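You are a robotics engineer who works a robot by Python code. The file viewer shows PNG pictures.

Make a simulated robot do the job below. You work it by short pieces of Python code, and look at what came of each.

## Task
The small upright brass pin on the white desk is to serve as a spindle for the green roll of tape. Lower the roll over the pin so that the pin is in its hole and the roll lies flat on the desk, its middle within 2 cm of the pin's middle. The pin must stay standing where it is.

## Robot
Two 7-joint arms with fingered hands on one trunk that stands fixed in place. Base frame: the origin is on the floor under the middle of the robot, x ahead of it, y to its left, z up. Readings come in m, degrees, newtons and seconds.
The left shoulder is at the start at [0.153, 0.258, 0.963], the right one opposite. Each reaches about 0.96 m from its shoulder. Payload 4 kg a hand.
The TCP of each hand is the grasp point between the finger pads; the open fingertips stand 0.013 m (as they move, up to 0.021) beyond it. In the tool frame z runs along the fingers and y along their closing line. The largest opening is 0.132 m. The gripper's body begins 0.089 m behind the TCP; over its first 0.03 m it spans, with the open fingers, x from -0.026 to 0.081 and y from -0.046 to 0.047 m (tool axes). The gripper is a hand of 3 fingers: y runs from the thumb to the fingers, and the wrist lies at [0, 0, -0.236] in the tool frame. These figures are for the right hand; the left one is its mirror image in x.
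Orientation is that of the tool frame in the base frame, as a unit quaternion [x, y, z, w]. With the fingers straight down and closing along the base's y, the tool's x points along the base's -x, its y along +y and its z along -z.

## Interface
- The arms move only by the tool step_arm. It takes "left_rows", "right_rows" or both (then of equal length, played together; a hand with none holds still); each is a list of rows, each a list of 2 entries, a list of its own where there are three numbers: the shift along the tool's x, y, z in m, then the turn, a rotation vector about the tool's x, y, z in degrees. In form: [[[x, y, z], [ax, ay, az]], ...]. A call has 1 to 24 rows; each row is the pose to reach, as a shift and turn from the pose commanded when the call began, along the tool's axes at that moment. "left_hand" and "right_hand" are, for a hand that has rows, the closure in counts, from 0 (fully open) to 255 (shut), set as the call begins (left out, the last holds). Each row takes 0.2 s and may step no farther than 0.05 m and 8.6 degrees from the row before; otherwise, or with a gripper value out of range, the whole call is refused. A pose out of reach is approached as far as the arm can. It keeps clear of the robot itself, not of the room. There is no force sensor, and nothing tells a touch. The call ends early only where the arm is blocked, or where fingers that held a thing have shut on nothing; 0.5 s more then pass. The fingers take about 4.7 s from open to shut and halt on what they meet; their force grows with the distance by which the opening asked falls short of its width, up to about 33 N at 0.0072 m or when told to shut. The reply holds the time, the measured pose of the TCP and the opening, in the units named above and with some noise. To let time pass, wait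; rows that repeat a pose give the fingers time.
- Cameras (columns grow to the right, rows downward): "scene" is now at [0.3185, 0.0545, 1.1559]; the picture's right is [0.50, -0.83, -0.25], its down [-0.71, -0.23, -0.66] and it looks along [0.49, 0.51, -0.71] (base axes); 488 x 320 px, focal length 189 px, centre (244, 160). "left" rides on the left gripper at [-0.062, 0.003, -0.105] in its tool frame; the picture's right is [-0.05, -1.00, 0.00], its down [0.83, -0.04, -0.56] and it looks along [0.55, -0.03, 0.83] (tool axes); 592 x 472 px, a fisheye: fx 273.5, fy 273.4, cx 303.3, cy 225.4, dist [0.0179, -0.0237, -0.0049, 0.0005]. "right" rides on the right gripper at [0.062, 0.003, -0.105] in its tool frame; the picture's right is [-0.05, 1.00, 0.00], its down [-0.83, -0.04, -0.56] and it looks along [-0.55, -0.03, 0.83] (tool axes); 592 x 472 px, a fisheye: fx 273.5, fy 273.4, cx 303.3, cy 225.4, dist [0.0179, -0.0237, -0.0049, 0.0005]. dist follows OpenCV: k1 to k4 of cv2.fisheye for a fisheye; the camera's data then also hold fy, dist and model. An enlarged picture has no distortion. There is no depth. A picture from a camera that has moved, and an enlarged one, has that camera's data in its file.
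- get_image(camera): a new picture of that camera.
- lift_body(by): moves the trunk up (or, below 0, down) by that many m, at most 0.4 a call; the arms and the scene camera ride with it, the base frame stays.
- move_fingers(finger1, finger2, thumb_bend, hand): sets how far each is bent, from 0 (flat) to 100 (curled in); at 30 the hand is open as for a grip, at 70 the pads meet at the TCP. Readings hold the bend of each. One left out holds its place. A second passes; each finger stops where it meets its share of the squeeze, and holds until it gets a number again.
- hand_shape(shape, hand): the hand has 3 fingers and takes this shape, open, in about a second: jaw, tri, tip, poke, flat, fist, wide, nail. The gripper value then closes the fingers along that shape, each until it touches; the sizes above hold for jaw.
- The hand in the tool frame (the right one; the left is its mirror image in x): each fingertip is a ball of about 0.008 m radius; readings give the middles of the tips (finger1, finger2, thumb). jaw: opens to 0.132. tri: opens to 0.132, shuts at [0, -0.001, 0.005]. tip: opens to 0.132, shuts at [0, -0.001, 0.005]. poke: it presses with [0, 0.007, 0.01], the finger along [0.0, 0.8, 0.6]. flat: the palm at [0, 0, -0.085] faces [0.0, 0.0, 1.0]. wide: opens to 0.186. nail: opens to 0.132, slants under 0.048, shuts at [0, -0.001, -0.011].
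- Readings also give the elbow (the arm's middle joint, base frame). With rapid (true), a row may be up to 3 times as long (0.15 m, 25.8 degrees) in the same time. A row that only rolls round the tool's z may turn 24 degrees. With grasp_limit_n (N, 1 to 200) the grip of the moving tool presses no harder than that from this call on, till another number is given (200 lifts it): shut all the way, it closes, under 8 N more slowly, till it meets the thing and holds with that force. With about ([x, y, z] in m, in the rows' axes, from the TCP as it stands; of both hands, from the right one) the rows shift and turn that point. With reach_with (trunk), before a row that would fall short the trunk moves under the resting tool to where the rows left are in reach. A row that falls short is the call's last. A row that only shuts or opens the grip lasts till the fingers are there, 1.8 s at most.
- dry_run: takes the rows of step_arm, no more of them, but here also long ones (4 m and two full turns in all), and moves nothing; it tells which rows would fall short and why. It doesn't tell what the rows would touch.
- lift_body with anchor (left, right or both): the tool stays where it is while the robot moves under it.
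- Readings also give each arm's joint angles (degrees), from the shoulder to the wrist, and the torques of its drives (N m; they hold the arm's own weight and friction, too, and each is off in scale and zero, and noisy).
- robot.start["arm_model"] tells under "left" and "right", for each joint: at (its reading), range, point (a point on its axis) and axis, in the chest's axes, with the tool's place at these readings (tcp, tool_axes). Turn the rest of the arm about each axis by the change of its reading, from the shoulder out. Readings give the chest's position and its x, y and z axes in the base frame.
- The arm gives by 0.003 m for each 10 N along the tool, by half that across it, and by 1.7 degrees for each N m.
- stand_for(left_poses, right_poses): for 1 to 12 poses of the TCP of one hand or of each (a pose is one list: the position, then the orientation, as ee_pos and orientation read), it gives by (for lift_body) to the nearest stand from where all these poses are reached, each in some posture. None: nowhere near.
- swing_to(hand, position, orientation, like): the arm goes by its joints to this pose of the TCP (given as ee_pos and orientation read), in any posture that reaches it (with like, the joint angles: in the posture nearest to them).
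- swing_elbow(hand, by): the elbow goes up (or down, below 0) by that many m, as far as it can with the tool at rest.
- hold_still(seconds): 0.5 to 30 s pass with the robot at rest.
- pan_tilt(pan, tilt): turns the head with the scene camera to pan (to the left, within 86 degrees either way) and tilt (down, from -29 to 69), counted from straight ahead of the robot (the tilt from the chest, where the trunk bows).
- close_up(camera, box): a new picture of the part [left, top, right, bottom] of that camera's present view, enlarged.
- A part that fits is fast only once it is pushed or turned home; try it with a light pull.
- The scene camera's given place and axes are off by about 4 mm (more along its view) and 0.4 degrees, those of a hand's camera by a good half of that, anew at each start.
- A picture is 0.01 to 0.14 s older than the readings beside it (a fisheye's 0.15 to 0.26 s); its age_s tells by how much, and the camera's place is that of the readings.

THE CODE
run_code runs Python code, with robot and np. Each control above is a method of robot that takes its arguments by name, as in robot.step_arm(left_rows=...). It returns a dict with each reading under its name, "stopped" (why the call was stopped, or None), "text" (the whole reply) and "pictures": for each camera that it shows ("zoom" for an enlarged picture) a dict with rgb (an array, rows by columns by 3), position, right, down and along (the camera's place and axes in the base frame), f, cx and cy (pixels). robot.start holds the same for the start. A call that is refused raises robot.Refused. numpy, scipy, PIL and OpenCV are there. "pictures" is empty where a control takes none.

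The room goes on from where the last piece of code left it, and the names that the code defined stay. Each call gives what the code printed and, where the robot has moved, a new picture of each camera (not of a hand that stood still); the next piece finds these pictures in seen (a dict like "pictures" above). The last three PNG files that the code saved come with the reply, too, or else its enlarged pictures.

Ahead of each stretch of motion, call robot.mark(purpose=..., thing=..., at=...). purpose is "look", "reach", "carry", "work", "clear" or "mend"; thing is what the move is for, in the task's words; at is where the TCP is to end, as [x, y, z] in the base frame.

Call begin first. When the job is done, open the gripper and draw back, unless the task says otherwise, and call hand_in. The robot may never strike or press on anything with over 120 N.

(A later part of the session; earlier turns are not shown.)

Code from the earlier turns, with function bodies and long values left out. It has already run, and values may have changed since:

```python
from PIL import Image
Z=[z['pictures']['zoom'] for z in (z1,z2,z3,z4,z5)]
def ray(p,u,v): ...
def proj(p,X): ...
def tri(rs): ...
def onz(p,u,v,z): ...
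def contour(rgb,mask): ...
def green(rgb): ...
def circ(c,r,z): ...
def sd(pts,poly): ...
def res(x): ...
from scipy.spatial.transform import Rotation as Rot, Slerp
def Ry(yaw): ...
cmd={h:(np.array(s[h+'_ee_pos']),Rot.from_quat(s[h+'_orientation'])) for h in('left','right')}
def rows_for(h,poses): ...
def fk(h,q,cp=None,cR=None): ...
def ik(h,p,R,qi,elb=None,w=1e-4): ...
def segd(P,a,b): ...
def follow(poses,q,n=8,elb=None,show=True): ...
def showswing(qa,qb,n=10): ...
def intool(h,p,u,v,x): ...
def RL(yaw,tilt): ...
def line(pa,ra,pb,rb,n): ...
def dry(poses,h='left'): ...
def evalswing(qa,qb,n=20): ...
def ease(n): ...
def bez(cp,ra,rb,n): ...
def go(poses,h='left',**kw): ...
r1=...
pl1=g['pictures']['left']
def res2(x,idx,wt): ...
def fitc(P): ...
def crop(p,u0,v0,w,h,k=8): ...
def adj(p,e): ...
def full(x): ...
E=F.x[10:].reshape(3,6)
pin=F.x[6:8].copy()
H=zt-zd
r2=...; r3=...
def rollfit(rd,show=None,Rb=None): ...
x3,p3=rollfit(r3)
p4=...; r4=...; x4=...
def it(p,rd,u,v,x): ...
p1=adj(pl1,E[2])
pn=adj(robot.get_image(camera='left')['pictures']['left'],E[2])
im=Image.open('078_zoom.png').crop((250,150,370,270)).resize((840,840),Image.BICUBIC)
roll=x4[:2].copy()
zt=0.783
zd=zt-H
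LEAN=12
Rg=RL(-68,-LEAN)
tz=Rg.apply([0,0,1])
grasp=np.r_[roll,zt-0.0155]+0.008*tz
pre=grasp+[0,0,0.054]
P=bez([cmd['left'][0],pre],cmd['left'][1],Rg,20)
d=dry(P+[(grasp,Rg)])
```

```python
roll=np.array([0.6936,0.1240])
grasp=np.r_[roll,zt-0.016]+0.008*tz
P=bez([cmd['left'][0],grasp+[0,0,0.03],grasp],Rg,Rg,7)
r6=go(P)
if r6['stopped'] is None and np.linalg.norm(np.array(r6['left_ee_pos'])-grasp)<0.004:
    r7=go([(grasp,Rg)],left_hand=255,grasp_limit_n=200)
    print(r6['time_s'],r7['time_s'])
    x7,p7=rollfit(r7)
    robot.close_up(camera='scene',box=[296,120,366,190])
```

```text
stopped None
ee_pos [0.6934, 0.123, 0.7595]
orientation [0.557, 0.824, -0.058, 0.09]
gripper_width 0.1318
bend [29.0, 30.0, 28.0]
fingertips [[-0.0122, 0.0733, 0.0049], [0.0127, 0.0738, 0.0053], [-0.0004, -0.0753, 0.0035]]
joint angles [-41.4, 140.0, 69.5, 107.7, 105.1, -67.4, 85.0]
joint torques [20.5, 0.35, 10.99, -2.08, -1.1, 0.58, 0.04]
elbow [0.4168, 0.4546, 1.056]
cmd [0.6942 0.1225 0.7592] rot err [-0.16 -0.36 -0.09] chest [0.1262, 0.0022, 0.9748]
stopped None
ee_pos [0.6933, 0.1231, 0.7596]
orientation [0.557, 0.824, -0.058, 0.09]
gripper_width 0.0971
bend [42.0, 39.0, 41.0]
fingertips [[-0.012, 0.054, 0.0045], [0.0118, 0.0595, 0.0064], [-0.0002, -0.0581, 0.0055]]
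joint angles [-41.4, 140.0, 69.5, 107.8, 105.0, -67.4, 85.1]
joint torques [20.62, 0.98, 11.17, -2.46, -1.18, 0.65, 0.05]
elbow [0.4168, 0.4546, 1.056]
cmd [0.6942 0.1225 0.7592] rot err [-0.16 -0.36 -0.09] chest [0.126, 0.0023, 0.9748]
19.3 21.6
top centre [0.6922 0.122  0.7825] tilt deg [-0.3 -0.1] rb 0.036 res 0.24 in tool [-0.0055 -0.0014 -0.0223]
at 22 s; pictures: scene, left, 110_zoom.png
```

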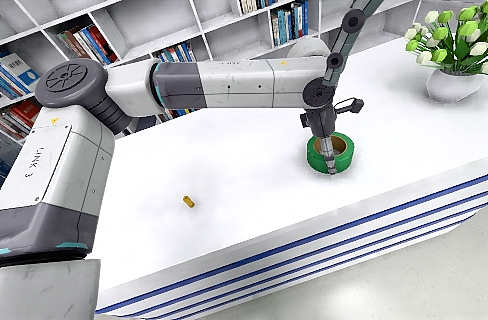

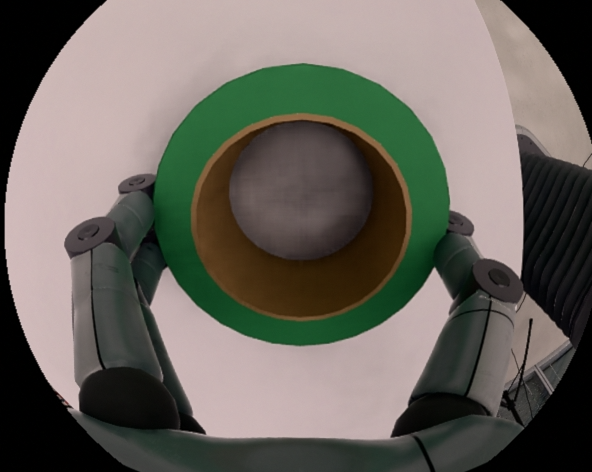

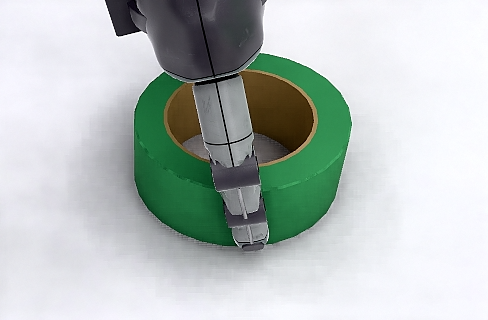

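```python
off=Rot.from_quat(r7['left_orientation']).inv().apply(x7[:3]-r7['left_ee_pos'])
Rp=RL(-130,-LEAN)
place=np.r_[pin,x7[2]]-Rp.apply(off)
g0=cmd['left'][0]
mid=g0+0.36*(place-g0);mid[2]=g0[2]+0.02
Rm_=RL(-90,-LEAN)
P=bez([g0,g0+[0,0,0.03],g0+[0,0,0.022],mid],Rg,Rm_,14)
d=dry(P+[(place+[0,0,0.075],Rp),(place,Rp)]);print(place,d)
if d.startswith('every'):
    robot.mark(purpose='carry',thing='green roll of tape',at=[float(v) for v in place])
    r8=go(P)
    x8,p8=rollfit(r8)
```

```text
[0.41911847 0.40149821 0.75959691] every row is in reach
stopped None
ee_pos [0.5947, 0.2234, 0.7779]
orientation [0.704, 0.702, -0.073, 0.076]
gripper_width 0.0962
bend [42.0, 39.0, 41.0]
fingertips [[-0.012, 0.054, 0.0045], [0.0118, 0.0595, 0.0064], [-0.0002, -0.0578, 0.0036]]
joint angles [-36.9, 117.2, 70.0, 125.5, 108.0, -75.9, 59.2]
joint torques [16.46, 2.94, 11.41, -2.2, -0.95, 0.5, -0.05]
elbow [0.3201, 0.5473, 1.0348]
cmd [0.5952 0.2229 0.7792] rot err [-0.1  -0.26 -0.14] chest [0.1239, 0.0013, 0.9789]
top centre [0.5941 0.2234 0.8009] tilt deg [0.3 0.7] rb 0.0361 res 0.25 in tool [-0.0048 -0.0005 -0.0225]
at 25 s; pictures: scene, left
```

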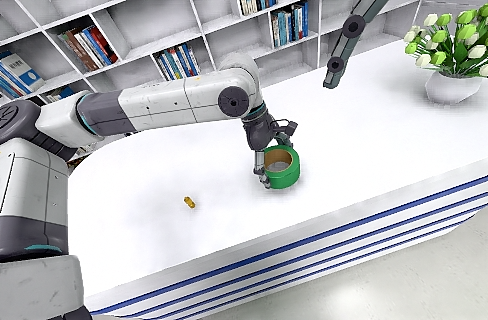

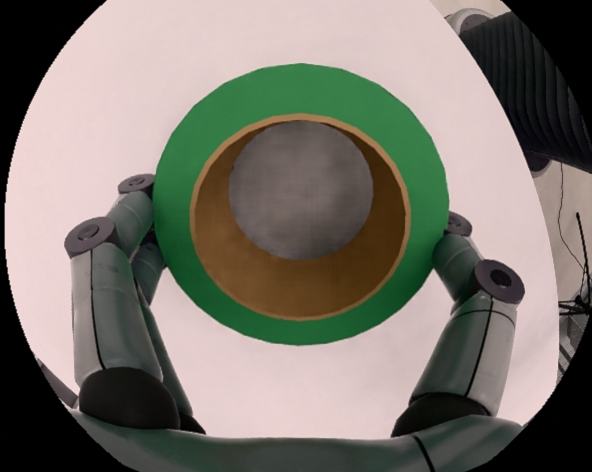

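```python
off=Rot.from_quat(r8['left_orientation']).inv().apply(x8[:3]-r8['left_ee_pos'])
place=np.r_[pin,x7[2]]-Rp.apply(off)
above=place+[0,0,0.068]
g0=cmd['left'][0]
c1=g0+0.25*(above-g0);c1[2]=above[2]+0.012
c2=g0+0.6*(above-g0);c2[2]=above[2]+0.02
P=bez([g0,c1,c2,above],Rm_,Rp,18)
print([(round(float(np.linalg.norm(p[:2]-place[:2])),3),round(float(p[2]-place[2]),3)) for p,_ in P])
d=dry(P+[(place,Rp)]);print(d)
if d.startswith('every'):
    r9=go(P)
    x9,p9=rollfit(r9,Rb=0.036)
    za=robot.close_up(camera='left',box=[215,100,390,275])['pictures']['zoom']
    zb=robot.close_up(camera='scene',box=[125,130,235,230])['pictures']['zoom']
```

```text
[(0.25, 0.021), (0.245, 0.026), (0.237, 0.033), (0.225, 0.041), (0.211, 0.05), (0.194, 0.058), (0.175, 0.065), (0.154, 0.071), (0.133, 0.075), (0.111, 0.077), (0.089, 0.078), (0.069, 0.077), (0.05, 0.076), (0.033, 0.074), (0.019, 0.072), (0.009, 0.07), (0.002, 0.068), (0.0, 0.068)]
every row is in reach
stopped None
ee_pos [0.4191, 0.4029, 0.8268]
orientation [0.901, 0.42, -0.094, 0.046]
gripper_width 0.0962
bend [42.0, 39.0, 41.0]
fingertips [[-0.012, 0.054, 0.0045], [0.0118, 0.0595, 0.0064], [-0.0002, -0.0578, 0.0036]]
joint angles [-25.8, 76.6, 78.1, 140.6, 117.4, -111.3, 5.6]
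joint torques [6.15, 9.01, 9.36, -1.52, -0.75, 0.29, 0.02]
elbow [0.1159, 0.5961, 0.923]
cmd [0.418  0.4015 0.8275] rot err [-0.16 -0.16  0.01] chest [0.1231, 0.0017, 0.9772]
top centre [0.4194 0.4036 0.8507] tilt deg [0.4 0.6] rb 0.037 res 0.35 in tool [-0.0043 -0.0001 -0.0236]
at 29 s; pictures: scene, left, 119_zoom.png, 120_zoom.png
```

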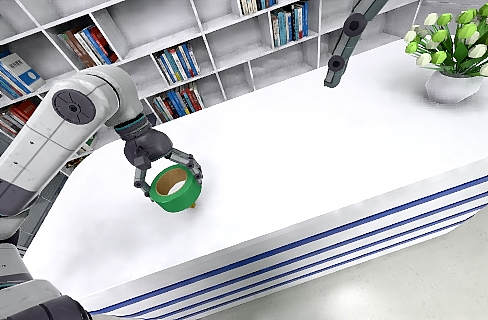

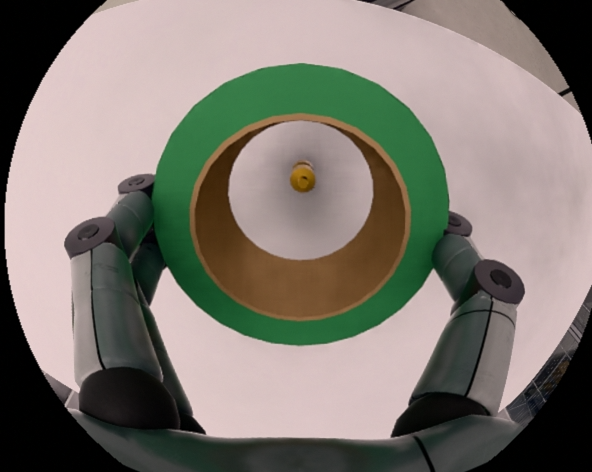

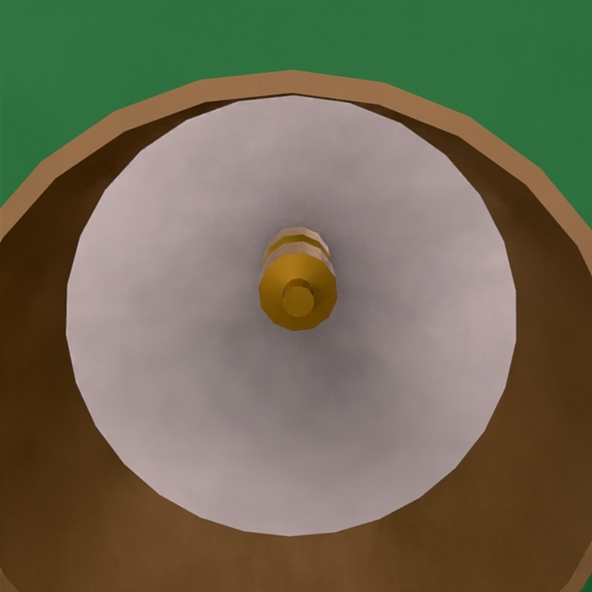

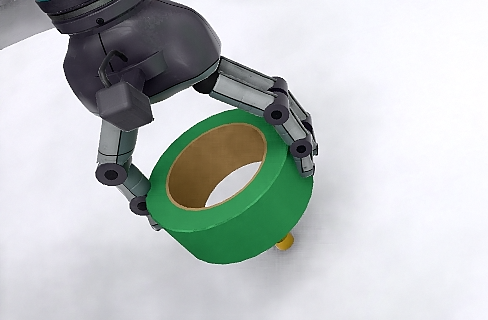

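```python
qa=adj(za,E[2])
pt=onz(qa,298,301,zd+0.0454);pb=onz(qa,298,258,zd);print('pin',pt,pb)
rc=np.array(r9['left_ee_pos'])+Rot.from_quat(r9['left_orientation']).apply(off);print('roll',rc)
dxy=pt[:2]-rc[:2];print(dxy)
g0=cmd['left'][0]
place=np.r_[g0[:2]+dxy,0.7590]
P=bez([g0,place+[0,0,0.05],place],Rp,Rp,11)
d=dry(P);print(d)
if d.startswith('every') and np.linalg.norm(dxy)<0.008:
    robot.mark(purpose='carry',thing='green roll of tape',at=[float(v) for v in place])
    r10=go(P)
    x10,p10=rollfit(r10,Rb=0.036)
    zb=robot.close_up(camera='scene',box=[135,150,245,250])['pictures']['zoom']
```

```text
pin [0.41749847 0.40393753 0.78091272] [0.41720468 0.40416442 0.73551272]
roll [0.41864368 0.40321297 0.84982583]
[-0.00114521  0.00072455]
every row is in reach
stopped None
ee_pos [0.4169, 0.4018, 0.7599]
orientation [0.902, 0.419, -0.092, 0.047]
gripper_width 0.0963
bend [42.0, 39.0, 41.0]
fingertips [[-0.012, 0.054, 0.0045], [0.0118, 0.0595, 0.0064], [-0.0002, -0.0578, 0.0036]]
joint angles [-30.5, 72.5, 69.5, 143.7, 105.8, -104.0, 1.3]
joint torques [3.3, 6.74, 7.79, -0.2, -0.68, 0.23, 0.05]
elbow [0.0976, 0.5902, 0.9134]
cmd [0.4168 0.4023 0.759 ] rot err [-0.17 -0.43 -0.12] chest [0.1226, 0.0005, 0.9771]
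top centre [0.4162 0.4042 0.7826] tilt deg [ 0.1 -0.1] rb 0.037 res 0.27 in tool [-0.0033 -0.0019 -0.0225]
at 31 s; pictures: scene, left, 125_zoom.png
```

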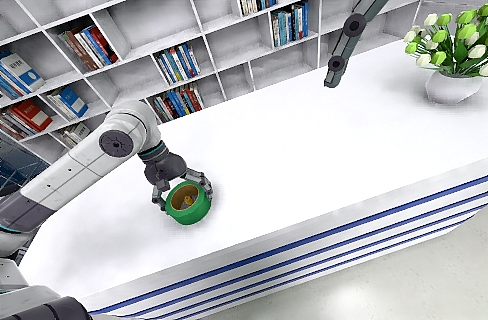

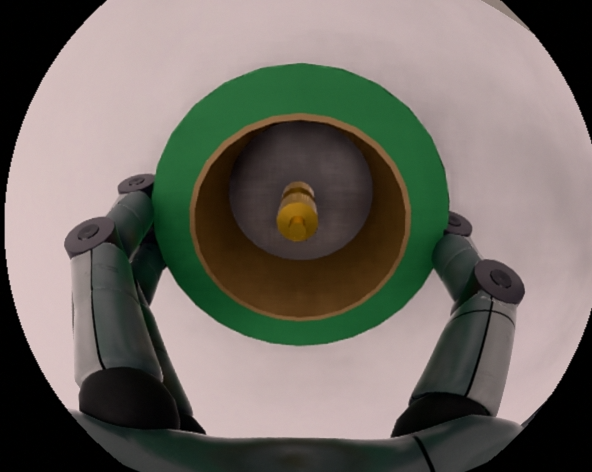

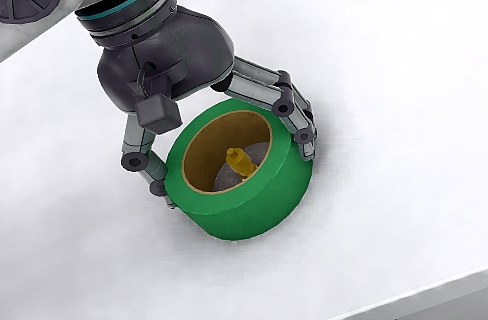

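```python
up=place+[0.012,0.012,0.125]
P=bez([place,place+[0,0,0.09],up],Rp,Rp,9)
d=dry(P);print(d)
robot.mark(purpose='clear',thing='green roll of tape',at=[float(v) for v in up])
r11=go([(place,Rp)],left_hand=0)
if d.startswith('every') and r11['left_gripper_width']>0.127:
    r12=go(P)
    x12,p12=rollfit(r12,Rb=0.036)
    za=robot.close_up(camera='left',box=[220,70,385,235])['pictures']['zoom']
    zb=robot.close_up(camera='scene',box=[150,170,230,235])['pictures']['zoom']
```

```text
every row is in reach
stopped None
ee_pos [0.4177, 0.403, 0.7574]
orientation [0.902, 0.42, -0.093, 0.045]
gripper_width 0.1309
bend [30.0, 30.0, 31.0]
fingertips [[-0.0118, 0.0743, 0.0057], [0.0119, 0.074, 0.0049], [-0.0001, -0.0744, 0.0044]]
joint angles [-30.6, 72.6, 69.3, 143.7, 105.6, -104.0, 1.4]
joint torques [4.35, 7.51, 8.88, 0.07, -0.77, 0.27, -0.03]
elbow [0.0976, 0.5902, 0.9134]
cmd [0.4168 0.4023 0.759 ] rot err [-0.   -0.23 -0.05] chest [0.1231, 0.0007, 0.9769]
stopped None
ee_pos [0.427, 0.4138, 0.8849]
orientation [0.902, 0.42, -0.093, 0.045]
gripper_width 0.1311
bend [30.0, 30.0, 30.0]
fingertips [[-0.0118, 0.0743, 0.0057], [0.0119, 0.074, 0.0049], [-0.0001, -0.0744, 0.0044]]
joint angles [-31.5, 81.9, 91.3, 133.9, 124.4, -115.6, 6.6]
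joint torques [6.11, 7.09, 8.72, -2.03, -0.64, 0.23, -0.03]
elbow [0.1405, 0.597, 0.9538]
cmd [0.4288 0.4143 0.884 ] rot err [-0.   -0.23 -0.05] chest [0.1228, 0.0007, 0.9776]
top centre [0.4383 0.4261 0.9804] tilt deg [10.2 12. ] rb 0.037 res 2.67 in tool [-0.0033  0.001  -0.0969]
at 35 s; pictures: scene, left, 131_zoom.png, 132_zoom.png
```

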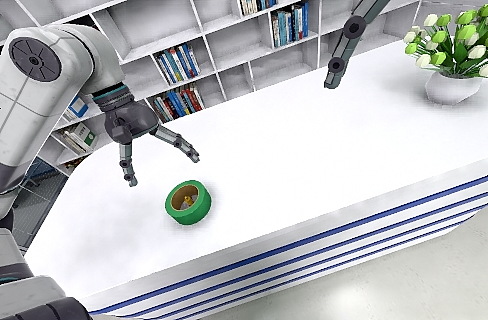

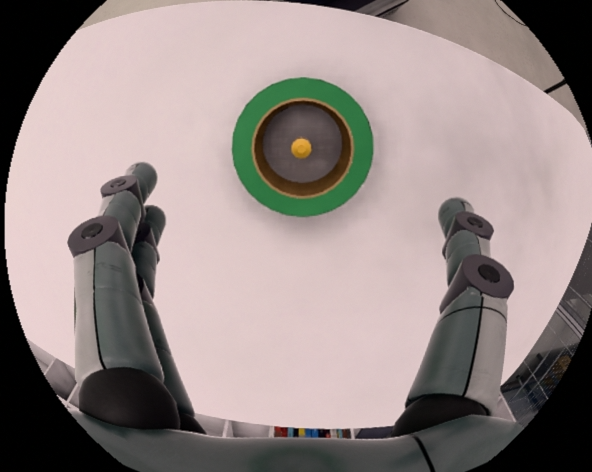

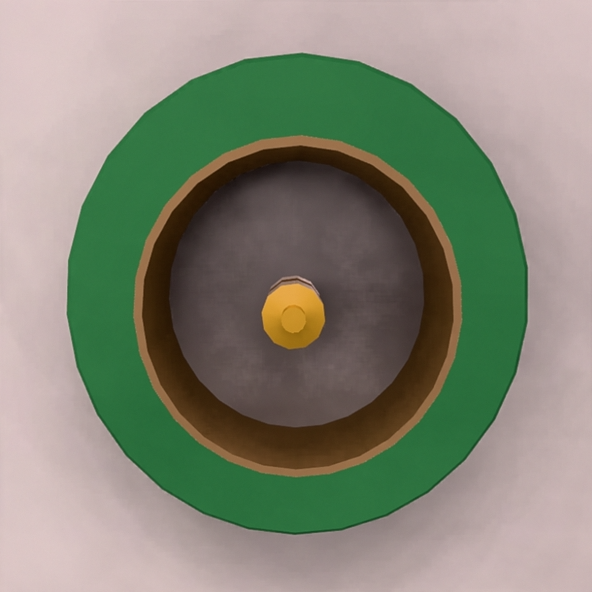

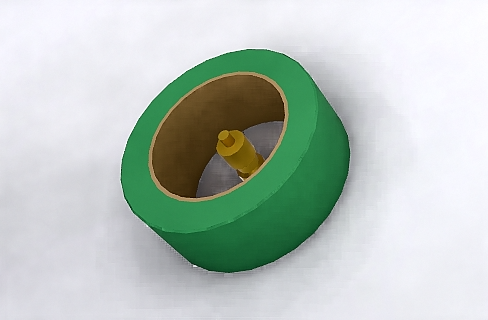

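```python
qa=adj(za,E[2]);qb=adj(zb,E[0])
for q,tip in ((qa,(293,320)),(qb,(224,135))):
    ci=contour(q['rgb'],green(q['rgb']))[1]
    X=np.array([onz(q,u,v,0.783) for u,v in ci[::4]]);c,rr=fitc(X)
    pt=onz(q,*tip,0.781)
    print('roll',c.round(4),'r',round(rr,4),'roundness',np.std(np.linalg.norm(X[:,:2]-c,axis=1)).round(5),'pin',pt.round(4),'offset',np.linalg.norm(pt[:2]-c).round(4))
print('pin at start (scene)',onz(adj(Z[1],E[0]),219.5,132,0.781).round(4))
```

```text
roll [0.4177 0.4042] r 0.039 roundness 0.0001 pin [0.419  0.4041 0.781 ] offset 0.0013
roll [0.4173 0.405 ] r 0.0392 roundness 0.0002 pin [0.4182 0.4024 0.781 ] offset 0.0027
pin at start (scene) [0.4181 0.402  0.781 ]
at 35 s; pictures: none, as the robot has not moved
```

Request:
hand_in()

```text
Handed in.
```

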